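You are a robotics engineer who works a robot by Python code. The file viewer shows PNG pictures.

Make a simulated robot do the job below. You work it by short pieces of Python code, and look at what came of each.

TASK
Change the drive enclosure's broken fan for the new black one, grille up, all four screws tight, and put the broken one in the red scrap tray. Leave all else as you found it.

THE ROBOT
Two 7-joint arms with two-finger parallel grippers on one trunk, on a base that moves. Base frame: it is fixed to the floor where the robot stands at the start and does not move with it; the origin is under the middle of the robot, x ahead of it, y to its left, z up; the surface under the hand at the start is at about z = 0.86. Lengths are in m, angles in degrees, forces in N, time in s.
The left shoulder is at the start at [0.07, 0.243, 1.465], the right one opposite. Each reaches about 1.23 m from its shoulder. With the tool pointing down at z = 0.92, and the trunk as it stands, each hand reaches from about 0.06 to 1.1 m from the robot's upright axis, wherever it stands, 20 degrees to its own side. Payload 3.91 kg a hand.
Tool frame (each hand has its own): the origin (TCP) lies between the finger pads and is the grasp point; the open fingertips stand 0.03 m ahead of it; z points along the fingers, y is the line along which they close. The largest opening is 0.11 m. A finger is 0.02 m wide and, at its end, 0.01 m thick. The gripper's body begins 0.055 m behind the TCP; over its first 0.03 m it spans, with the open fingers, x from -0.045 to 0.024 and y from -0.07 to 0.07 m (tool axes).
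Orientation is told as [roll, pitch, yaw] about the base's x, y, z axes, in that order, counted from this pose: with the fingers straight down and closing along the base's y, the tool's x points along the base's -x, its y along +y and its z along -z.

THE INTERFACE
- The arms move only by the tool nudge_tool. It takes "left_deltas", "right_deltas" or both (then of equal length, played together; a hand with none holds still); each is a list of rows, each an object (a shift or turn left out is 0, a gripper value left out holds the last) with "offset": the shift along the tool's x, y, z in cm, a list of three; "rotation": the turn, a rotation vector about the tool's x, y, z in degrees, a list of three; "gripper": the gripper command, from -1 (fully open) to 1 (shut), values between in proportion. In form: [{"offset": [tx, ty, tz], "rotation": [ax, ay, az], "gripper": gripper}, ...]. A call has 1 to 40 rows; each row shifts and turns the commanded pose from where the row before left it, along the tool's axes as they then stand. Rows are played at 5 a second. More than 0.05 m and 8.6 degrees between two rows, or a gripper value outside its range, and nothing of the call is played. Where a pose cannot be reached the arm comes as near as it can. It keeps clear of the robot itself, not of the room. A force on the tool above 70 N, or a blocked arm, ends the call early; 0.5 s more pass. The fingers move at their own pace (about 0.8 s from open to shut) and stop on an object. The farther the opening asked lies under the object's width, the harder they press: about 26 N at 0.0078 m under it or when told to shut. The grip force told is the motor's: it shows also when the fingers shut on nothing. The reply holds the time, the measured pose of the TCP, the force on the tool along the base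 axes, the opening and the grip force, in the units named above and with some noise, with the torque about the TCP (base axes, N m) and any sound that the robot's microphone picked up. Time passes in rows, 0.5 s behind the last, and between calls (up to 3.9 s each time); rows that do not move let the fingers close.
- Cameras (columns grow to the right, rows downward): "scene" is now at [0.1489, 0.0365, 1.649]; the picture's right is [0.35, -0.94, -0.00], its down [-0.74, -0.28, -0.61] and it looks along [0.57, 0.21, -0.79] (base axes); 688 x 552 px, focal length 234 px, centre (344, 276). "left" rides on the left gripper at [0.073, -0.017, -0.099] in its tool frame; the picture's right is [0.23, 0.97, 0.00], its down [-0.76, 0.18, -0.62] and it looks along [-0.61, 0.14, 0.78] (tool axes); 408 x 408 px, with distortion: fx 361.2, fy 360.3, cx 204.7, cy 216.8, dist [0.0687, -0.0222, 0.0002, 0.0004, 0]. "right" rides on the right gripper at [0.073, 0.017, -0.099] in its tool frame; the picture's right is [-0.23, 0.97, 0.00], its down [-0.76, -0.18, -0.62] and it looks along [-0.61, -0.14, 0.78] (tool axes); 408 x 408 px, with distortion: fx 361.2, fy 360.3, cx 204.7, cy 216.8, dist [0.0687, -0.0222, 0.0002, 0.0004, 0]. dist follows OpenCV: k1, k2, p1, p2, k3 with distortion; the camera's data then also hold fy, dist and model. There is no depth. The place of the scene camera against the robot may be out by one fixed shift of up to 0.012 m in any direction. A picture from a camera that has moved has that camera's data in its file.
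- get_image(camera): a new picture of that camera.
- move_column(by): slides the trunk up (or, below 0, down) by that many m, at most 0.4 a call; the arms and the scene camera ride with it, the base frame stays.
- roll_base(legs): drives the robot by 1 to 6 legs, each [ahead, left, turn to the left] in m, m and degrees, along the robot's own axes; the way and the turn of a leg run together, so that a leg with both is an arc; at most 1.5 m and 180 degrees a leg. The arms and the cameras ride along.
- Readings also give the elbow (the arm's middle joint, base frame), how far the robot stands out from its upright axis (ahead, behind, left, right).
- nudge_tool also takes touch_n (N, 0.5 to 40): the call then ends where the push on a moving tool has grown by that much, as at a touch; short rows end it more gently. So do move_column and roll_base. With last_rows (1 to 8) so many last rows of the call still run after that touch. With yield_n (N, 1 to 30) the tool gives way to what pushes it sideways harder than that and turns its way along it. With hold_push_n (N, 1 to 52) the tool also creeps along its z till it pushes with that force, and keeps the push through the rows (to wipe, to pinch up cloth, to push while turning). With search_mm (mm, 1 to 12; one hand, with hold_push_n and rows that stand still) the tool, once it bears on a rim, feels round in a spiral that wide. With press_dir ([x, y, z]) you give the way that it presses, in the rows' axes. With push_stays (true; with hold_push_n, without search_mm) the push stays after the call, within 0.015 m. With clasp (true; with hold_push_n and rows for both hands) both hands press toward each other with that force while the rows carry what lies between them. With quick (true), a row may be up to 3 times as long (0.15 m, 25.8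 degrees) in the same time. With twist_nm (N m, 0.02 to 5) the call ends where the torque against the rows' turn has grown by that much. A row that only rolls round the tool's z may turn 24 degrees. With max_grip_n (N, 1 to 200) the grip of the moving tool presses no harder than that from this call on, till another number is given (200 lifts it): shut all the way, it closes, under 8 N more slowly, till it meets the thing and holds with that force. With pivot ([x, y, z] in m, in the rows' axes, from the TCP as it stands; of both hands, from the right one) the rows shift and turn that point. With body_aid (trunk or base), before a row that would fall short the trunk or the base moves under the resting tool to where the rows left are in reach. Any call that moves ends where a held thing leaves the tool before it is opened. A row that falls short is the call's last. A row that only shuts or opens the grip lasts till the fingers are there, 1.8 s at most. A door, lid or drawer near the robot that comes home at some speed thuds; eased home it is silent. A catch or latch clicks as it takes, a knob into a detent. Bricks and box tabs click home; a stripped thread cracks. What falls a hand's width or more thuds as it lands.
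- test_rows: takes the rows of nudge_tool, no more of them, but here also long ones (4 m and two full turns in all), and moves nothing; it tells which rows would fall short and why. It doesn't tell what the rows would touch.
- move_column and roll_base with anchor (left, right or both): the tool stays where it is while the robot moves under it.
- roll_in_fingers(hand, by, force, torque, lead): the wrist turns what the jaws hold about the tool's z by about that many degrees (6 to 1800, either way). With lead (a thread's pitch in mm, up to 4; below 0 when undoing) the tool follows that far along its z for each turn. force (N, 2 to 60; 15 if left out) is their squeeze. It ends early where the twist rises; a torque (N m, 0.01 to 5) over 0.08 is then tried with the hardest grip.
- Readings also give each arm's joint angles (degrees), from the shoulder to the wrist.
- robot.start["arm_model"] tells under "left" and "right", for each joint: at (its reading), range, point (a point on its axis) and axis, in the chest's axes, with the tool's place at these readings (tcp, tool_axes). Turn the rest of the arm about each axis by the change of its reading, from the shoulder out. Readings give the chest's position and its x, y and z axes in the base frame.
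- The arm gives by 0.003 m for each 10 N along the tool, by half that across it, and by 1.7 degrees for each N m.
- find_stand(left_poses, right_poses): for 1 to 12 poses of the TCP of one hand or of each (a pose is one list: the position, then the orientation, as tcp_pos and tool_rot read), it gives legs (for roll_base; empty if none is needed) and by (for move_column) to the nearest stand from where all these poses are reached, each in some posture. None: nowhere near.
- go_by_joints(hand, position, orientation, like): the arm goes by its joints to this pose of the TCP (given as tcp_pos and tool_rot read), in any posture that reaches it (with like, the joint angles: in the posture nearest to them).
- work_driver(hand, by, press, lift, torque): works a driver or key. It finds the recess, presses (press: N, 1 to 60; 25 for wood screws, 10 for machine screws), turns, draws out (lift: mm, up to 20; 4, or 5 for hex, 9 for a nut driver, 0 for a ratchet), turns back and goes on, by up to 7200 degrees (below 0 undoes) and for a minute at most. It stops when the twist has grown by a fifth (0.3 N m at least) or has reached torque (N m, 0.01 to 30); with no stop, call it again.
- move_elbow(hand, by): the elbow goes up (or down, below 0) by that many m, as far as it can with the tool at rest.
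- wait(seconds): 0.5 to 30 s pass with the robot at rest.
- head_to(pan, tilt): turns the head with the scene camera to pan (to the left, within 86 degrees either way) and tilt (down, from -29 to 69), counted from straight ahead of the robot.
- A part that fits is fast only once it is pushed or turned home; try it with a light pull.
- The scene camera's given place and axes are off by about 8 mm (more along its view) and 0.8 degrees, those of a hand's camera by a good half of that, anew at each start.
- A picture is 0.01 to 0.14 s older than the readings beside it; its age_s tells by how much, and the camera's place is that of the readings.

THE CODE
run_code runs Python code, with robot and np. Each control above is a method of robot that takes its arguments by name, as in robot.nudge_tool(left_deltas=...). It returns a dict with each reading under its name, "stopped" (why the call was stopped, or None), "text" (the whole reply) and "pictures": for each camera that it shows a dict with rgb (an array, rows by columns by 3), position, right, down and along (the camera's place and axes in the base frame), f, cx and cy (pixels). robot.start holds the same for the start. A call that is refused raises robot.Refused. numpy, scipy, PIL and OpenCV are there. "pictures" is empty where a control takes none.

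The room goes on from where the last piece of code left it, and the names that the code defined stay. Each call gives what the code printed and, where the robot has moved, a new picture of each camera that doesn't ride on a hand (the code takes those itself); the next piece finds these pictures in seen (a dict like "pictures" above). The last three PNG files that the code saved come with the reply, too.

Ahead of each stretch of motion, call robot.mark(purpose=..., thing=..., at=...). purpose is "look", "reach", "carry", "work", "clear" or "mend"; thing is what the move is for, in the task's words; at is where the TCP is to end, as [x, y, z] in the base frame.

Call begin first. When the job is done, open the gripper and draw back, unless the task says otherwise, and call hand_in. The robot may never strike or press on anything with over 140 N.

Request:
begin()

```text
The code runs in /workdir/runs/start0.
t: 0.0
left_tcp_pos: [0.74, 0.5189, 1.1402]
left_tool_rot: [-0.1, 0.0, -0.1]
left_ft_force: [-0.6, -0.1, -0.2]
left_torque: [0.01, 0.01, -0.01]
left_grip_width: 0.1101
left_grip_force: 0.1
left_joint angles: [46.5, 64.8, -47.7, 100.5, 73.2, -94.3, 28.3]
left_elbow: [0.2729, 0.7166, 1.3075]
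right_tcp_pos: [0.8724, -0.1597, 1.0579]
right_tool_rot: [-0.1, 0.2, 0.0]
right_ft_force: [0.5, 0.6, 0.7]
right_torque: [-0.02, 0.01, -0.02]
right_grip_width: 0.11
right_grip_force: 0.1
right_joint angles: [38.5, 11.1, -22.6, 84.2, 24.7, -115.4, 23.2]
right_elbow: [0.4283, -0.3342, 1.0683]
trunk travel left (down, up): [-0.91, 0.03]
robot x, y, heading: [-0.0039, 0.0017, -0.1]
stands out: [0.937, 0.27, 0.818, 0.414]
chest position: [0.0133, 0.0043, 1.4635]
chest axes: [[1.0, 0.0, -0.0093], [0.0, 1.0, -0.0033], [0.0093, 0.0033, 1.0]]
head pan, tilt: [20.4, 51.9]
at 0 s; pictures: scene
```

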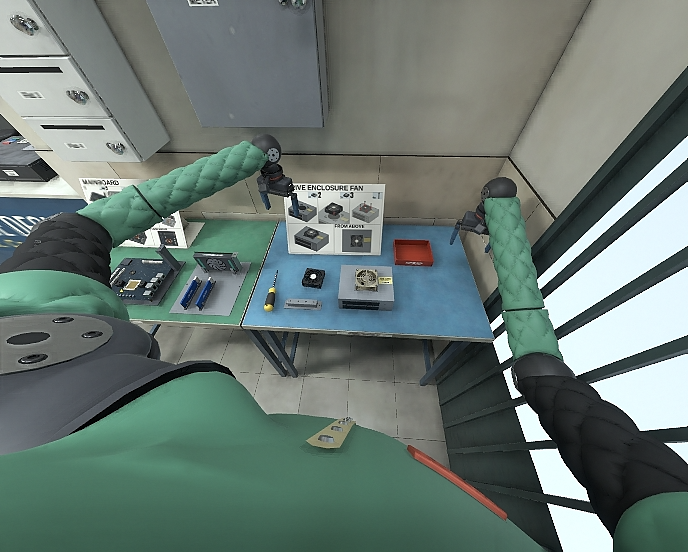

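```python
import numpy as np, cv2
from PIL import Image
print(robot.start.keys())
print(robot.start['pictures'].keys())
def save(p,name,crop=None,scale=1):
    im=Image.fromarray(p['rgb'])
    if crop: im=im.crop(crop)
    if scale!=1: im=im.resize((int(im.width*scale),int(im.height*scale)),Image.LANCZOS)
    im.save(name)
s=robot.get_image(camera='scene')
print(s.keys())
P=s['pictures']['scene']
print({k:v for k,v in P.items() if k!='rgb'})
save(P,'a.png',(240,170,500,350),5)
l=robot.get_image(camera='left')['pictures']['left']
r=robot.get_image(camera='right')['pictures']['right']
print({k:v for k,v in l.items() if k!='rgb'})
save(l,'l.png',None,2); save(r,'r.png',None,2)
print(robot.start['arm_model'])
```

```text
dict_keys(['stopped', 'text', 't', 'left_tcp_pos', 'left_tool_rot', 'left_ft_force', 'left_torque', 'left_grip_width', 'left_grip_force', 'left_joint angles', 'left_elbow', 'right_tcp_pos', 'right_tool_rot', 'right_ft_force', 'right_torque', 'right_grip_width', 'right_grip_force', 'right_joint angles', 'right_elbow', 'trunk travel left (down, up)', 'robot x, y, heading', 'stands out', 'chest position', 'chest axes', 'head pan, tilt', 'pictures', 'arm_model'])
dict_keys(['scene', 'right', 'left'])
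dict_keys(['stopped', 'text', 'taken', 'pictures'])
{'position': array([0.1489, 0.0365, 1.649 ]), 'right': array([ 3.494e-01, -9.370e-01, -2.000e-04]), 'down': array([-0.7426, -0.2768, -0.6098]), 'along': array([ 0.5713,  0.2132, -0.7925]), 'f': 234.5, 'cx': 344.0, 'cy': 276.0, 'age_s': 0.016}
{'position': array([0.6673, 0.5016, 1.2371]), 'right': array([-2.258e-01,  9.742e-01,  2.000e-04]), 'down': array([0.7627, 0.1766, 0.6221]), 'along': array([ 0.606 ,  0.1406, -0.783 ]), 'f': 361.2, 'cx': 204.7, 'cy': 216.8, 'fy': 360.3, 'dist': array([ 0.0687, -0.0222,  0.0002,  0.0004,  0.    ]), 'model': 'radial', 'age_s': 0.036}
{'left': {'at': [46.54, 64.8, -47.67, 100.45, 73.19, -94.34, 28.35], 'range': [[-66.0, 170.0], [-23.0, 147.0], [-147.0, 147.0], [2.0, 144.0], [-164.0, 164.0], [-115.0, 115.0], [-172.0, 172.0]], 'point': [[0.0564, 0.1511, 0.0018], [0.0564, 0.2377, 0.0021], [0.1069, 0.3847, -0.0445], [0.2601, 0.7159, -0.1518], [0.4179, 0.6711, -0.148], [0.7153, 0.5103, -0.1181], [0.7162, 0.5106, -0.1731]], 'axis': [[0.0, -1.0, -0.0033], [0.6811, -0.0024, 0.7322], [-0.3117, -0.9058, 0.287], [-0.0573, -0.2836, -0.9572], [-0.8762, 0.4739, -0.0879], [-0.4747, -0.8801, -0.013], [-0.0169, -0.0056, 0.9998]], 'slides': [False, False, False, False, False, False, False], 'tcp': [0.7185, 0.5113, -0.3081], 'tool_axes': [[-0.9999, 0.0, -0.0169], [0.0, 1.0, 0.0056], [0.0169, 0.0056, -0.9998]]}, 'right': {'at': [38.48, 11.09, -22.57, 84.18, 24.73, -115.39, 23.2], 'range': [[-66.0, 170.0], [-23.0, 147.0], [-147.0, 147.0], [2.0, 144.0], [-164.0, 164.0], [-115.0, 115.0], [-172.0, 172.0]], 'point': [[0.0564, -0.1606, 0.0008], [0.0564, -0.2473, 0.0005], [0.1566, -0.2781, -0.1233], [0.4188, -0.336, -0.3927], [0.5701, -0.2879, -0.3518], [0.8494, -0.1678, -0.2007], [0.8504, -0.1676, -0.2557]], 'axis':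 [[0.0, -1.0, -0.0033], [-0.777, 0.002, -0.6294], [0.6177, -0.1899, -0.7631], [0.1865, -0.9074, 0.3767], [0.8226, 0.3538, 0.4451], [0.394, -0.9191, 0.0023], [0.0176, 0.005, -0.9998]], 'slides': [False, False, False, False, False, False, False], 'tcp': [0.8527, -0.1669, -0.3907], 'tool_axes': [[-0.9998, -0.0001, -0.0176], [-0.0002, 1.0, 0.005], [0.0176, 0.005, -0.9998]]}}
at 0 s; pictures: a.png, l.png, r.png
```

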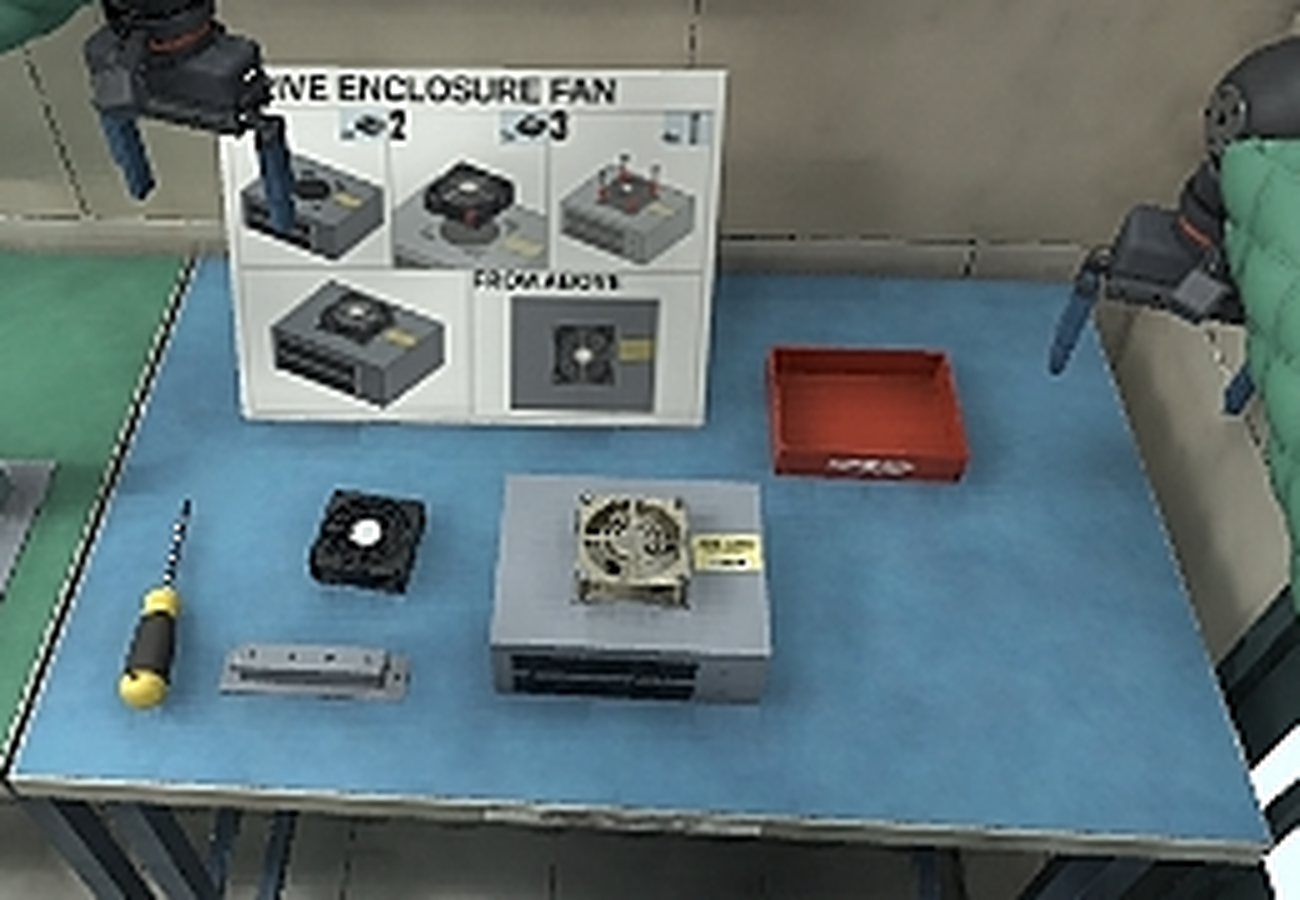

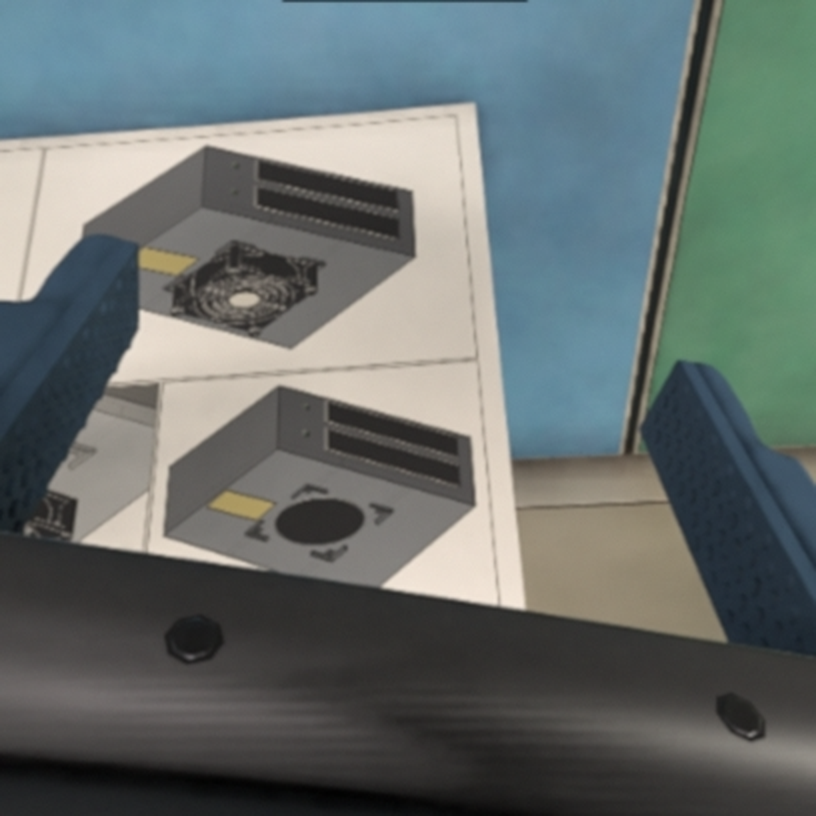

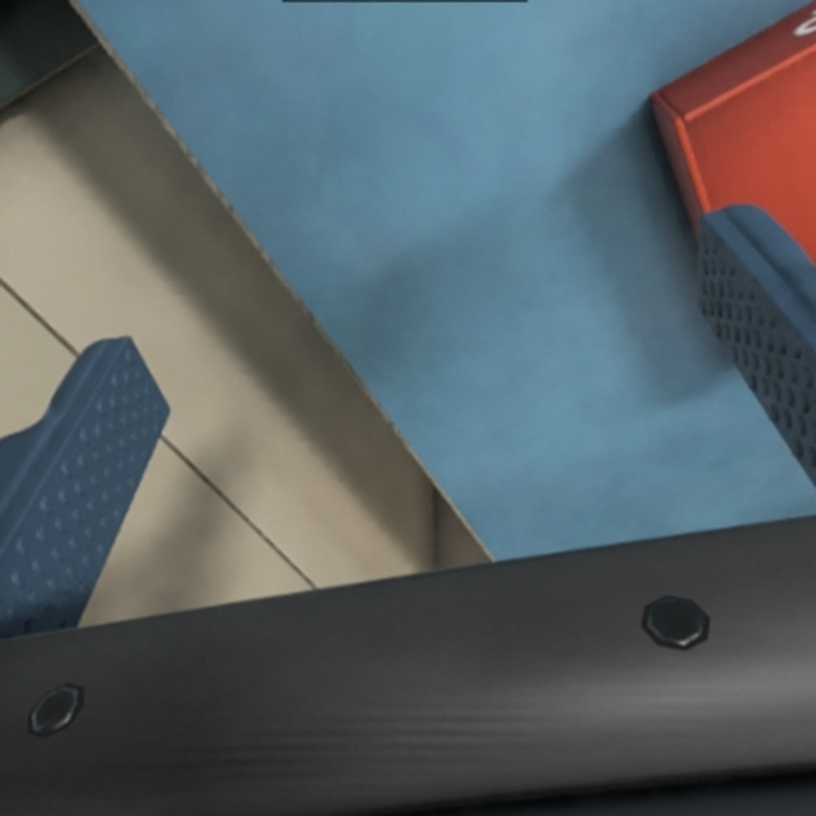

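```python
from scipy.spatial.transform import Rotation as Rot
def ray(p,u,v):
    if 'dist' in p and p['dist'] is not None:
        K=np.array([[p['f'],0,p['cx']],[0,p.get('fy',p['f']),p['cy']],[0,0,1]])
        x,y=cv2.undistortPoints(np.array([[[u,v]]],float),K,np.array(p['dist'],float))[0,0]
    else:
        x=(u-p['cx'])/p['f']; y=(v-p['cy'])/p['f']
    d=p['along']+x*p['right']+y*p['down']
    return np.array(p['position']),d/np.linalg.norm(d)
def onz(p,u,v,z):
    o,d=ray(p,u,v); return o+d*(z-o[2])/d[2]
def proj(p,X):
    X=np.atleast_2d(X)-p['position']
    c=np.stack([X@p['right'],X@p['down'],X@p['along']],1)
    x=c[:,0]/c[:,2]; y=c[:,1]/c[:,2]
    if 'dist' in p and p['dist'] is not None:
        k1,k2,p1,p2,k3=p['dist']; r2=x*x+y*y
        f=1+k1*r2+k2*r2*r2+k3*r2**3
        x,y=x*f+2*p1*x*y+p2*(r2+2*x*x), y*f+p1*(r2+2*y*y)+2*p2*x*y
    return np.stack([p['cx']+p['f']*x,p['cy']+p.get('fy',p['f'])*y],1)
np.set_printoptions(precision=4,suppress=True,linewidth=150)
S0=P
def A(x,y): return 240+x/5-0.5,170+y/5-0.5
for n,(x,y,z) in dict(tFL=(12,778,.86),tFR=(1268,848,.86),tBL=(197,258,.86),tBR=(1080,283,.86),drv_end=(142,700,.875),drv_col=(161,595,.875),drv_tip=(188,502,.865),
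   newfan=(366,532,.885),rackL=(220,693,.86),rackR=(404,699,.86),h1=(251,655,.88),h4=(369,659,.88),encFL=(497,695,.86),encFR=(765,702,.86),encTFL=(490,648,.93),encTFR=(770,655,.93),encTBL=(506,476,.93),encTBR=(761,483,.93),
   fan=(632,538,.955),trayFL=(776,477,.86),trayFR=(962,481,.86),trayBL=(770,348,.89),trayBR=(948,351,.89),cardL=(243,420,.86),cardR=(705,427,.86)).items():
    print(n,onz(S0,*A(x,y),z))
# average several frames
ims=[robot.get_image(camera='scene')['pictures']['scene']['rgb'].astype(float) for i in range(8)]
av=np.mean(ims,0).astype(np.uint8)
Image.fromarray(av).crop((255,250,405,325)).resize((1500,750),Image.BICUBIC).save('a.png')
Image.fromarray(av).crop((280,178,392,260)).resize((1344,984),Image.BICUBIC).save('b.png')
```

```text
tFL [0.375  0.5195 0.86  ]
tFR [ 0.6385 -0.3404  0.86  ]
tBL [0.936 0.69  0.86 ]
tBR [ 1.2148 -0.1699  0.86  ]
drv_end [0.4585 0.4569 0.875 ]
drv_col [0.5467 0.4937 0.875 ]
drv_tip [0.6445 0.5289 0.865 ]
newfan [0.6552 0.3628 0.885 ]
rackL [0.4907 0.4122 0.86  ]
rackR [0.5353 0.2776 0.86  ]
h1 [0.5197 0.3969 0.88  ]
h4 [0.548  0.3107 0.88  ]
encFL [0.5634 0.2121 0.86  ]
encFR [0.6293 0.018  0.86  ]
encTFL [0.5608 0.2152 0.93  ]
encTFR [0.6254 0.0252 0.93  ]
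encTBL [0.7163 0.2624 0.93  ]
encTBR [0.7806 0.0687 0.93  ]
fan [0.6728 0.145  0.955 ]
trayFL [0.8535 0.061  0.86  ]
trayFR [ 0.9061 -0.0932  0.86  ]
trayBL [0.9791 0.1008 0.89  ]
trayBR [ 1.0328 -0.0548  0.89  ]
cardL [0.7501 0.5344 0.86  ]
cardR [0.8896 0.1352 0.86  ]
at 0 s; pictures: a.png, b.png
```

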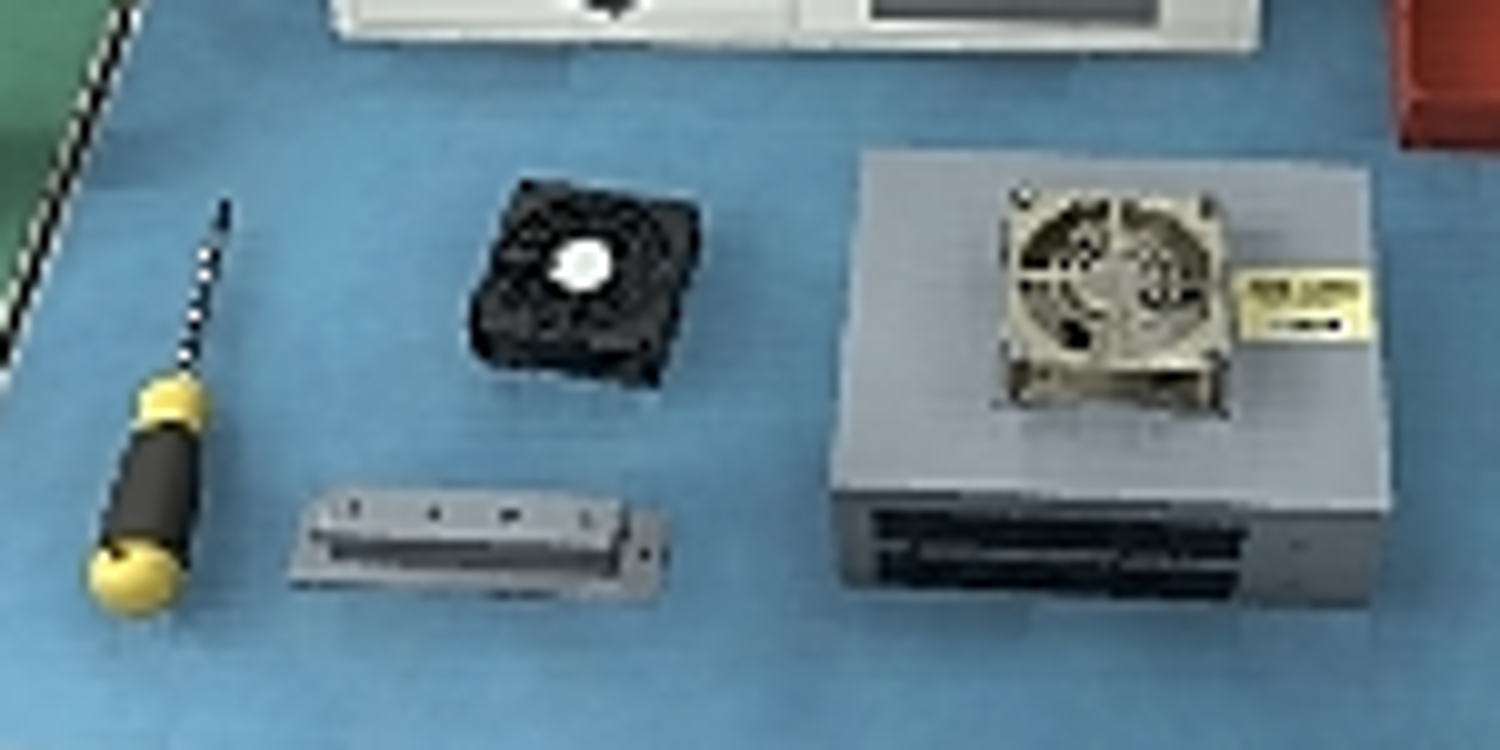

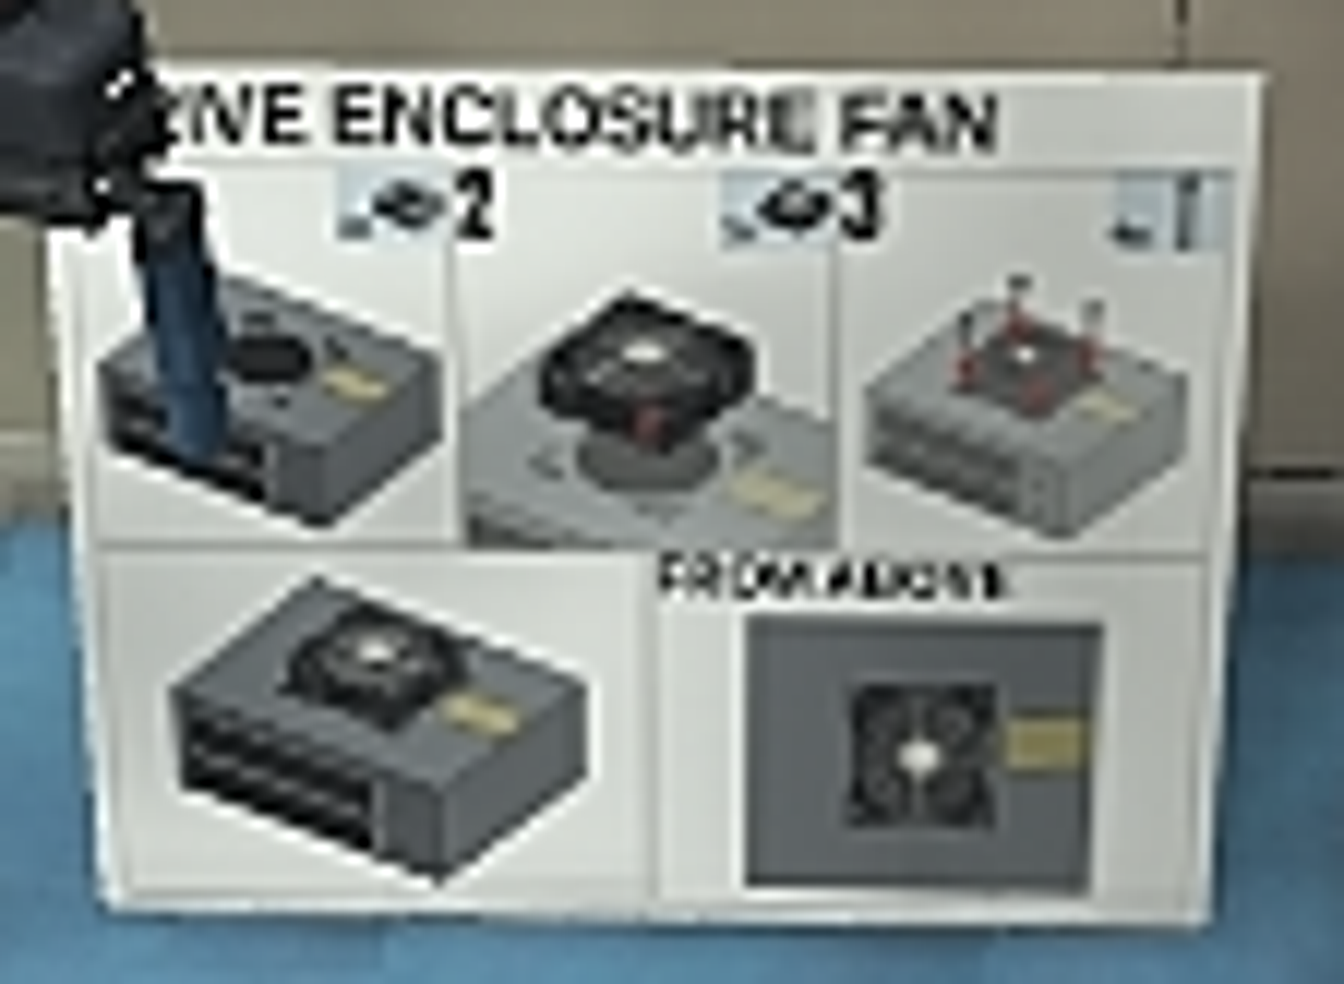

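```python
from scipy.spatial.transform import Slerp
R0=np.diag([-1.,1,-1])
def RPY(r,p,y): return Rot.from_euler('xyz',[r,p,y],degrees=True).as_matrix()@R0
def toRPY(R): return Rot.from_matrix(R@R0.T).as_euler('xyz',degrees=True)
ST={'r':robot.start}
LOG=[]
def upd(r):
    ST['r']=r; LOG.append({k:v for k,v in r.items() if k!='pictures'}); return r
def pose(h):
    r=ST['r']; return np.array(r[h+'_tcp_pos'],float),RPY(*r[h+'_tool_rot'])
def gv(w): return float(np.clip(1-2*w/0.11,-1,1))
def brief(r=None,hs=('left','right')):
    r=r or ST['r']
    print('t',r['t'],'stopped:',r['stopped'])
    for h in hs:
        print(' ',h,r[h+'_tcp_pos'],r[h+'_tool_rot'],'F',r[h+'_ft_force'],'T',r[h+'_torque'],'w',r[h+'_grip_width'],'gf',r[h+'_grip_force'],'q',r[h+'_joint angles'])
def dense(p0,R0_,wps,blend=0.03):
    # polyline with rounded corners, returns positions, rotations, cost
    Ps=[np.array(p0,float)]+[np.array(w[0],float) for w in wps]; Rs=[R0_]+[w[1] for w in wps]
    seg=[max(np.linalg.norm(Ps[i+1]-Ps[i]),np.degrees(Rot.from_matrix(Rs[i].T@Rs[i+1]).magnitude())*0.04/7.5,1e-5) for i in range(len(wps))]
    s=np.r_[0,np.cumsum(seg)]
    sl=Slerp(s,Rot.from_matrix(np.array(Rs))); Ps=np.array(Ps)
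    def lin(t): t=min(max(t,0),s[-1]); return np.array([np.interp(t,s,Ps[:,k]) for k in range(3)])
    def f(t):
        t=min(max(t,0),s[-1]); p=lin(t)
        for i in range(1,len(s)-1):
            b=min(blend,seg[i-1]/2,seg[i]/2)
            if abs(t-s[i])<b:
                u=(t-s[i]+b)/(2*b); p=(1-u)**2*lin(s[i]-b)+2*u*(1-u)*Ps[i]+u*u*lin(s[i]+b)
        return p,sl(t).as_matrix()
    return f,s[-1]
def prof(n,a=0.3):
    t=np.arange(1,n+1)/n; v=1/(1-a)
    return np.where(t<a,0.5*v*t*t/a,np.where(t>1-a,1-0.5*v*(1-t)**2/a,v*(t-a/2)))
def nrows(h,wps,step=0.04,start=None):
    p,R=start or pose(h); f,L=dense(p,R,wps); return max(2,int(np.ceil(L/step/0.7)))
def rows(h,wps,n=None,step=0.04,grip=None,start=None,blend=0.03,gfrom=0):
    p,R=start or pose(h); f,L=dense(p,R,wps,blend)
    n=n or max(2,int(np.ceil(L/step/0.7)))
    out=[]
    for i,u in enumerate(prof(n)):
        q,Q=f(u*L)
        row={'offset':[float(x) for x in R.T@(q-p)*100],'rotation':[float(x) for x in Rot.from_matrix(R.T@Q).as_rotvec(degrees=True)]}
        if grip is not None and i>=gfrom: row['gripper']=grip
        out.append(row); p,R=q,Q
    return out
def go(L=None,Rr=None,gl=None,gr=None,step=0.04,test=False,n=None,blend=0.03,gfrom=0,**kw):
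    n=n or max([nrows(h,w,step) for h,w in (('left',L),('right',Rr)) if w])
    a={}
    if L: a['left_deltas']=rows('left',L,n,grip=gl,blend=blend,gfrom=gfrom)
    if Rr: a['right_deltas']=rows('right',Rr,n,grip=gr,blend=blend,gfrom=gfrom)
    if test: return robot.test_rows(**a)
    return upd(robot.nudge_tool(**a,**kw))
PICS={}
def snap(cam,name=None,n=4):
    ps=[robot.get_image(camera=cam)['pictures'][cam] for i in range(n)]
    p=dict(ps[-1]); p['rgb']=np.mean([q['rgb'].astype(float) for q in ps],0).round().astype(np.uint8)
    for k in ('position','right','down','along'): p[k]=np.mean([q[k] for q in ps],0)
    p['cam']=cam
    if cam!='scene': p['tool']=pose(cam); p['w']=ST['r'][cam+'_grip_width']
    if name: PICS[name]=p
    return p
def show(p,name,crop=None,scale=2.5,pts=None):
    im=p['rgb']
    x0,y0,x1,y1=crop or (0,0,im.shape[1],im.shape[0])
    im=np.array(Image.fromarray(im).crop((x0,y0,x1,y1)).resize((int((x1-x0)*scale),int((y1-y0)*scale)),Image.BICUBIC))
    if pts is not None:
        for u,v in np.atleast_2d(pts):
            cv2.drawMarker(im,(int(round((u+.5-x0)*scale-.5)),int(round((v+.5-y0)*scale-.5))),(255,0,255),cv2.MARKER_CROSS,9,1)
    Image.fromarray(im).save(name)
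def Rz(a): return Rot.from_euler('z',a,degrees=True).as_matrix()
def frame(z,x):
    z=np.array(z,float); z/=np.linalg.norm(z); x=np.array(x,float); x=x-z*(x@z); x/=np.linalg.norm(x)
    return np.stack([x,np.cross(z,x),z],1)
t=go(L=[([0.515,0.478,0.99],RPY(0,0,21))],Rr=[([0.645,0.115,1.035],RPY(0,0,18.5))],test=True)
print(t)
# handover candidates: driver upright
def hd(a): return np.array([np.cos(np.radians(a)),np.sin(np.radians(a)),0])
for head in (-70,-50,-30):
    H=np.array([0.55,0.16,1.10])
    RL=frame(hd(head),[0,0,1])
    t=go(L=[(H-0.015*hd(head),RL)],Rr=[(H+[0,0,0.12],RPY(0,0,head+90)),(H+[0,0,0.042],RPY(0,0,head+90))],test=True,n=36)
    print(head,t['text'])
```

```text
{'stopped': None, 'text': 'every row is in reach', 'every row is in reach': '', 'pictures': {}}
-70 every row is in reach
-50 every row is in reach
-30 every row is in reach
at 0 s; pictures: scene
```

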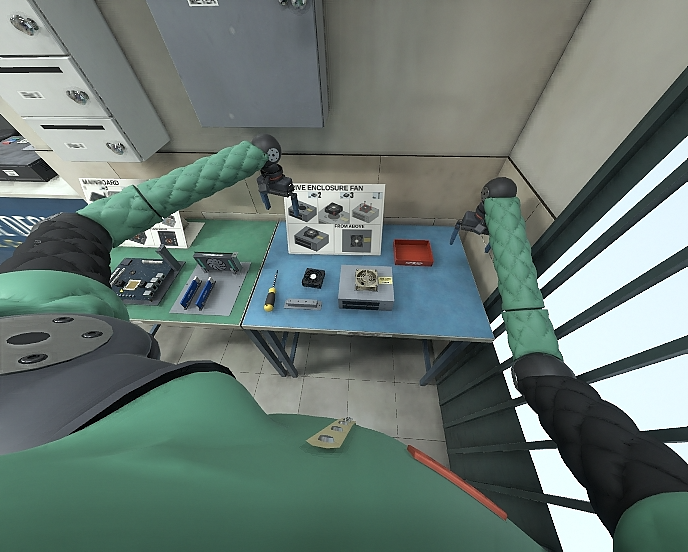

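```python
robot.mark(purpose='reach',thing='screwdriver',at=[0.515,0.478,0.985])
r=go(L=[([0.515,0.478,0.985],RPY(0,0,21))],Rr=[([0.645,0.125,1.035],RPY(0,0,18.5))],gl=gv(0.065),gr=gv(0.065))
brief()
pl=snap('left','L1'); pr=snap('right','R1')
show(pl,'l.png'); show(pr,'r.png')
```

```text
t 3.2 stopped: stopped in row 14 (right hand): the arm was blocked; the commanded pose is now the measured one
  left [0.5271, 0.4792, 0.9922] [0.2, -0.1, 20.0] F [0.2, 0.0, 1.2] T [-0.01, 0.0, 0.03] w 0.0653 gf 0.0 q [24.2, 78.7, -52.2, 121.4, 65.3, -72.7, 62.5]
  right [0.657, 0.1094, 1.0356] [-0.3, -0.3, 17.6] F [-0.7, 0.1, 0.1] T [-0.03, -0.01, 0.02] w 0.0653 gf 0.0 q [43.8, 13.2, -61.5, 102.0, 45.9, -108.8, 51.6]
at 3 s; pictures: scene, l.png, r.png
```

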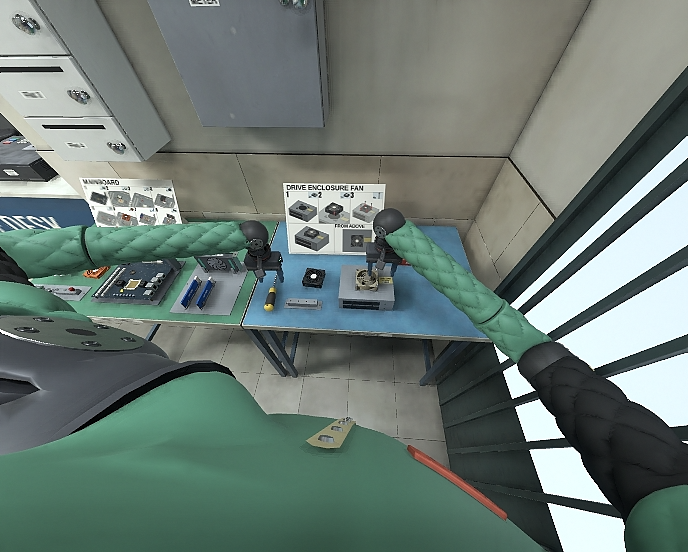

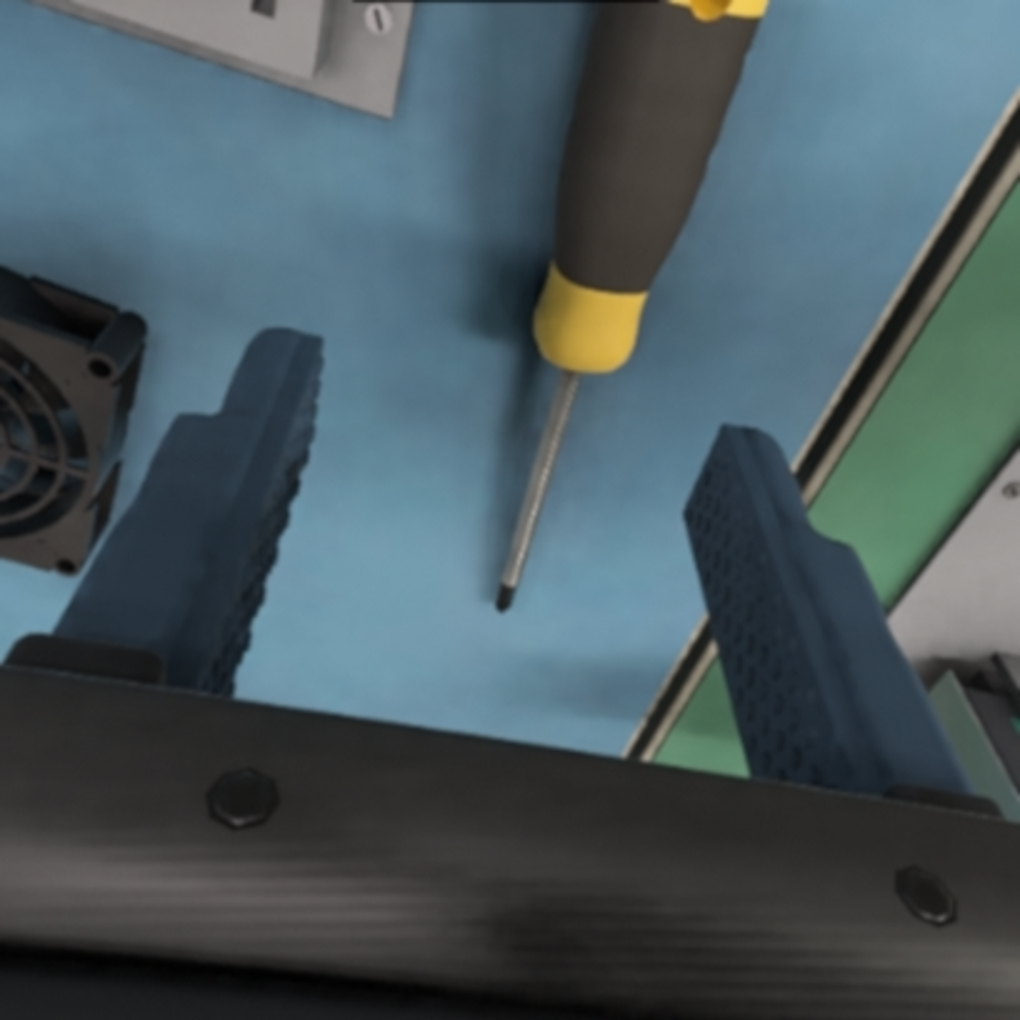

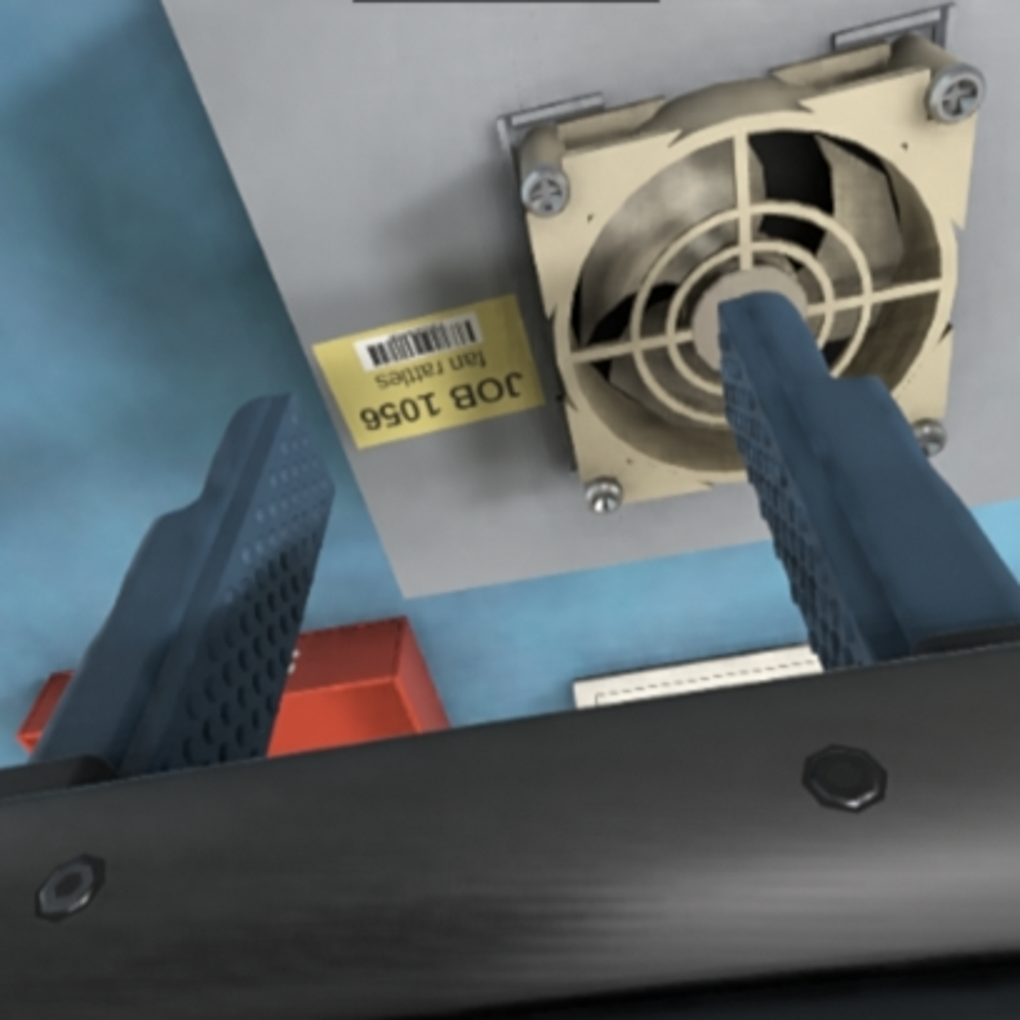

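```python
print(ST['r']['text'])
print(robot.start['text'])
ps=snap('scene','S1')
show(ps,'a.png',(344,150,688,552),3)
print(go(Rr=[([0.645,0.125,1.035],RPY(0,0,18.5))],test=True)['text'])
# wall foot line
for u,v in [(437,385),(447,455),(456,520)]:
    print(onz(ps,u,v,0.0))
```

```text
t: 3.2
left_tcp_pos: [0.5271, 0.4792, 0.9922]
left_tool_rot: [0.2, -0.1, 20.0]
left_ft_force: [0.2, 0.0, 1.2]
left_torque: [-0.01, 0.0, 0.03]
left_grip_width: 0.0653
left_grip_force: 0.0
left_joint angles: [24.2, 78.7, -52.2, 121.4, 65.3, -72.7, 62.5]
left_elbow: [0.145, 0.7653, 1.3501]
right_tcp_pos: [0.657, 0.1094, 1.0356]
right_tool_rot: [-0.3, -0.3, 17.6]
right_ft_force: [-0.7, 0.1, 0.1]
right_torque: [-0.03, -0.01, 0.02]
right_grip_width: 0.0653
right_grip_force: 0.0
right_joint angles: [43.8, 13.2, -61.5, 102.0, 45.9, -108.8, 51.6]
right_elbow: [0.4534, -0.3381, 1.0929]
left joints allow a turn about the tool's z of: [230.0, -110.0]
right joints allow a turn about the tool's z of: [130.0, -240.0]
the right forearm leant on something, up to 18 N
trunk travel left (down, up): [-0.909, 0.031]
robot x, y, heading: [-0.0039, 0.0017, -0.1]
stands out: [0.715, 0.27, 0.862, 0.413]
chest position: [0.0118, 0.0056, 1.463]
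chest axes: [[1.0, 0.0, -0.0077], [-0.0001, 1.0, -0.0039], [0.0077, 0.0039, 1.0]]
head pan, tilt: [20.4, 51.9]
stops so far: 1
stopped in row 14 (right hand): the arm was blocked; the commanded pose is now the measured one
t: 0.0
left_tcp_pos: [0.74, 0.5189, 1.1402]
left_tool_rot: [-0.1, 0.0, -0.1]
left_ft_force: [-0.6, -0.1, -0.2]
left_torque: [0.01, 0.01, -0.01]
left_grip_width: 0.1101
left_grip_force: 0.1
left_joint angles: [46.5, 64.8, -47.7, 100.5, 73.2, -94.3, 28.3]
left_elbow: [0.2729, 0.7166, 1.3075]
right_tcp_pos: [0.8724, -0.1597, 1.0579]
right_tool_rot: [-0.1, 0.2, 0.0]
right_ft_force: [0.5, 0.6, 0.7]
right_torque: [-0.02, 0.01, -0.02]
right_grip_width: 0.11
right_grip_force: 0.1
right_joint angles: [38.5, 11.1, -22.6, 84.2, 24.7, -115.4, 23.2]
right_elbow: [0.4283, -0.3342, 1.0683]
trunk travel left (down, up): [-0.91, 0.03]
robot x, y, heading: [-0.0039, 0.0017, -0.1]
stands out: [0.937, 0.27, 0.818, 0.414]
chest position: [0.0133, 0.0043, 1.4635]
chest axes: [[1.0, 0.0, -0.0093], [0.0, 1.0, -0.0033], [0.0093, 0.0033, 1.0]]
head pan, tilt: [20.4, 51.9]
every row is in reach
[ 0.7079 -0.4036  0.    ]
[ 0.3558 -0.5004  0.    ]
[ 0.1089 -0.5669  0.    ]
at 3 s; pictures: scene, a.png
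```

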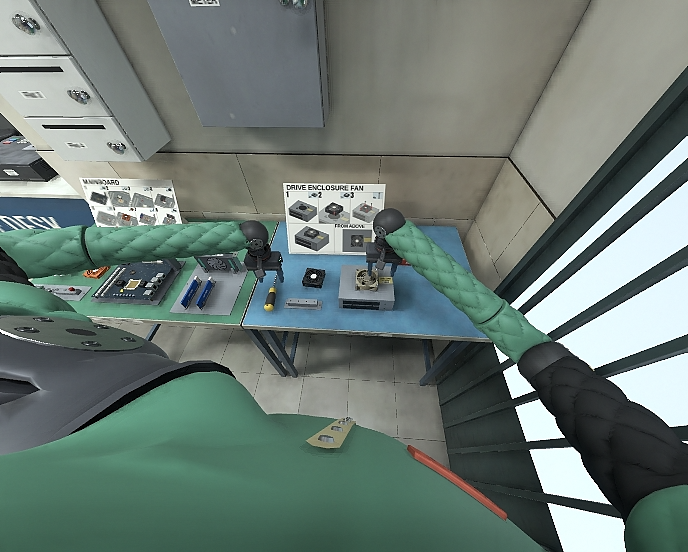

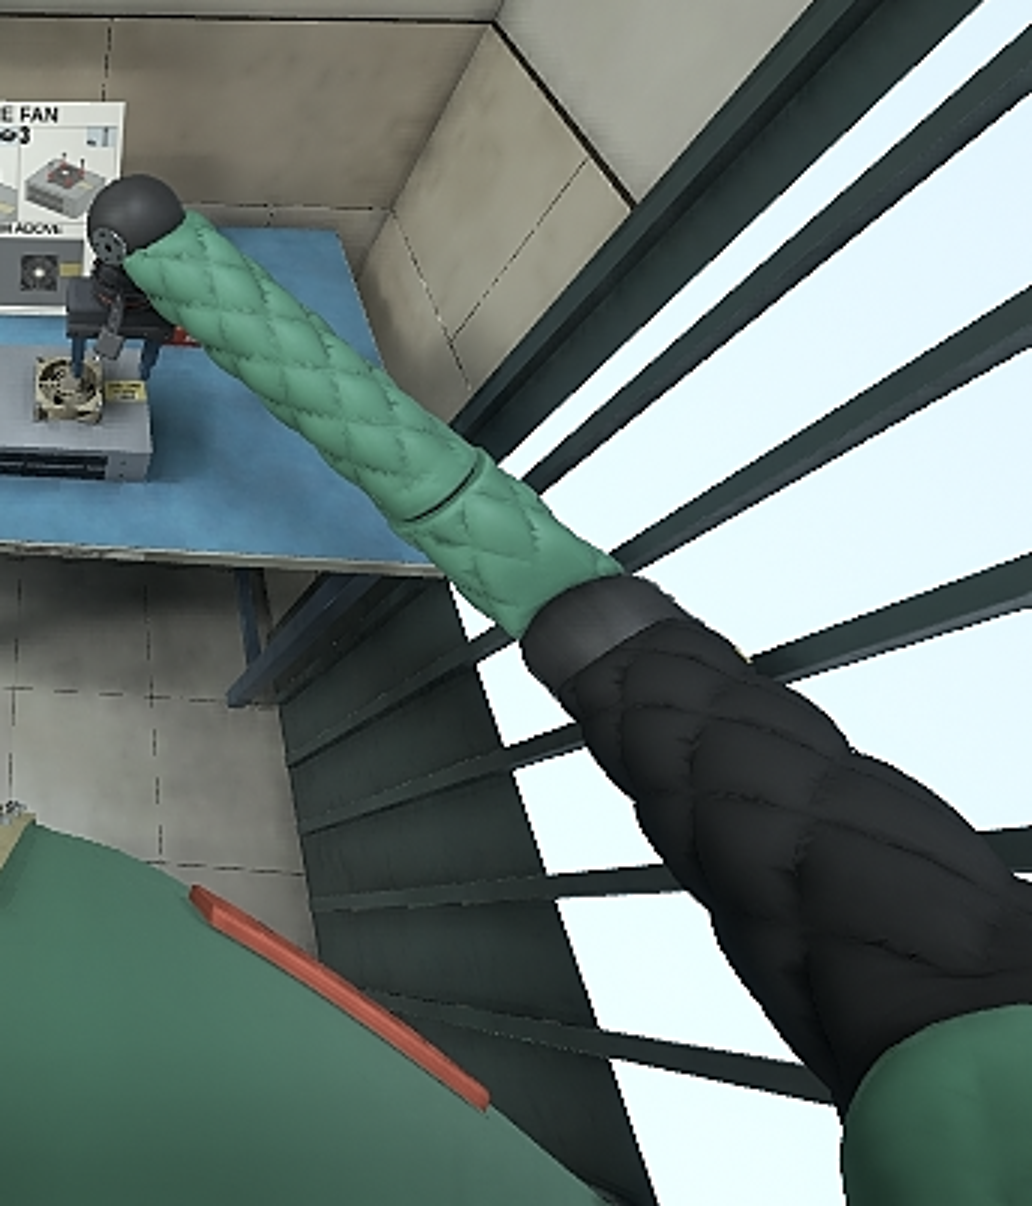

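```python
def Z(x,y,s=2.5,x0=0,y0=0): return (x+.5)/s-.5+x0,(y+.5)/s-.5+y0
for nm in ('L1','R1'):
    p=PICS[nm]; t,R=p['tool']; w=p['w']
    print(nm,'cam in tool',R.T@(p['position']-t),R.T@p['right'],R.T@p['down'],R.T@p['along'])
    pts=np.array([t+R@np.array([x,y,0.03]) for y in (-w/2,w/2) for x in (0.01,-0.01)])
    print((proj(p,pts)+.5)*2.5-.5)
    show(p,nm+'.png',(60,100,360,260),5,proj(p,pts))
pl=PICS['L1']; pr=PICS['R1']
for n,(x,y,z) in dict(tip=(503,610,.87),col=(585,350,.876),g1=(597,277,.876),g2=(683,10,.877),rackc=(392,118,.863)).items(): print(n,onz(pl,*Z(x,y),z))
for z in (0.95,0.955,0.96,0.965):
    q=np.array([onz(pr,*Z(x,y),z) for x,y in [(545,192),(957,96),(930,438),(603,497)]])
    print(z,q.mean(0),[round(np.linalg.norm(q[i]-q[(i+1)%4]),4) for i in range(4)])
print(q)
ps=PICS['S1']
show(ps,'a.png',(60,170,300,340),5)
```

```text
L1 cam in tool [ 0.0744 -0.0172 -0.0996] [0.2268 0.9739 0.0018] [-0.7624  0.1786 -0.6221] [-0.6062  0.1397  0.783 ]
[[319.1741 318.2266]
 [307.8523 428.4843]
 [722.8447 404.0491]
 [680.6075 501.1958]]
R1 cam in tool [ 0.073   0.0182 -0.0986] [-0.2278  0.9737  0.0008] [-0.7609 -0.1775 -0.6242] [-0.6077 -0.1428  0.7812]
[[294.5445 398.0617]
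 [337.9201 496.4544]
 [702.4864 310.9278]
 [714.2686 422.9653]]
tip [0.6369 0.5471 0.87  ]
col [0.5429 0.5121 0.876 ]
g1 [0.5255 0.503  0.876 ]
g2 [0.471  0.4841 0.877 ]
rackc [0.5248 0.4443 0.863 ]
0.95 [0.6652 0.163  0.95  ] [np.float64(0.0766), np.float64(0.0754), np.float64(0.0775), np.float64(0.0763)]
0.955 [0.6629 0.1614 0.955 ] [np.float64(0.0745), np.float64(0.0734), np.float64(0.0754), np.float64(0.0742)]
0.96 [0.6607 0.1598 0.96  ] [np.float64(0.0724), np.float64(0.0713), np.float64(0.0733), np.float64(0.0721)]
0.965 [0.6584 0.1582 0.965 ] [np.float64(0.0703), np.float64(0.0693), np.float64(0.0712), np.float64(0.07)]
[[0.6352 0.1143 0.965 ]
 [0.615  0.1816 0.965 ]
 [0.681  0.2025 0.965 ]
 [0.7022 0.1345 0.965 ]]
at 3 s; pictures: L1.png, R1.png, a.png
```

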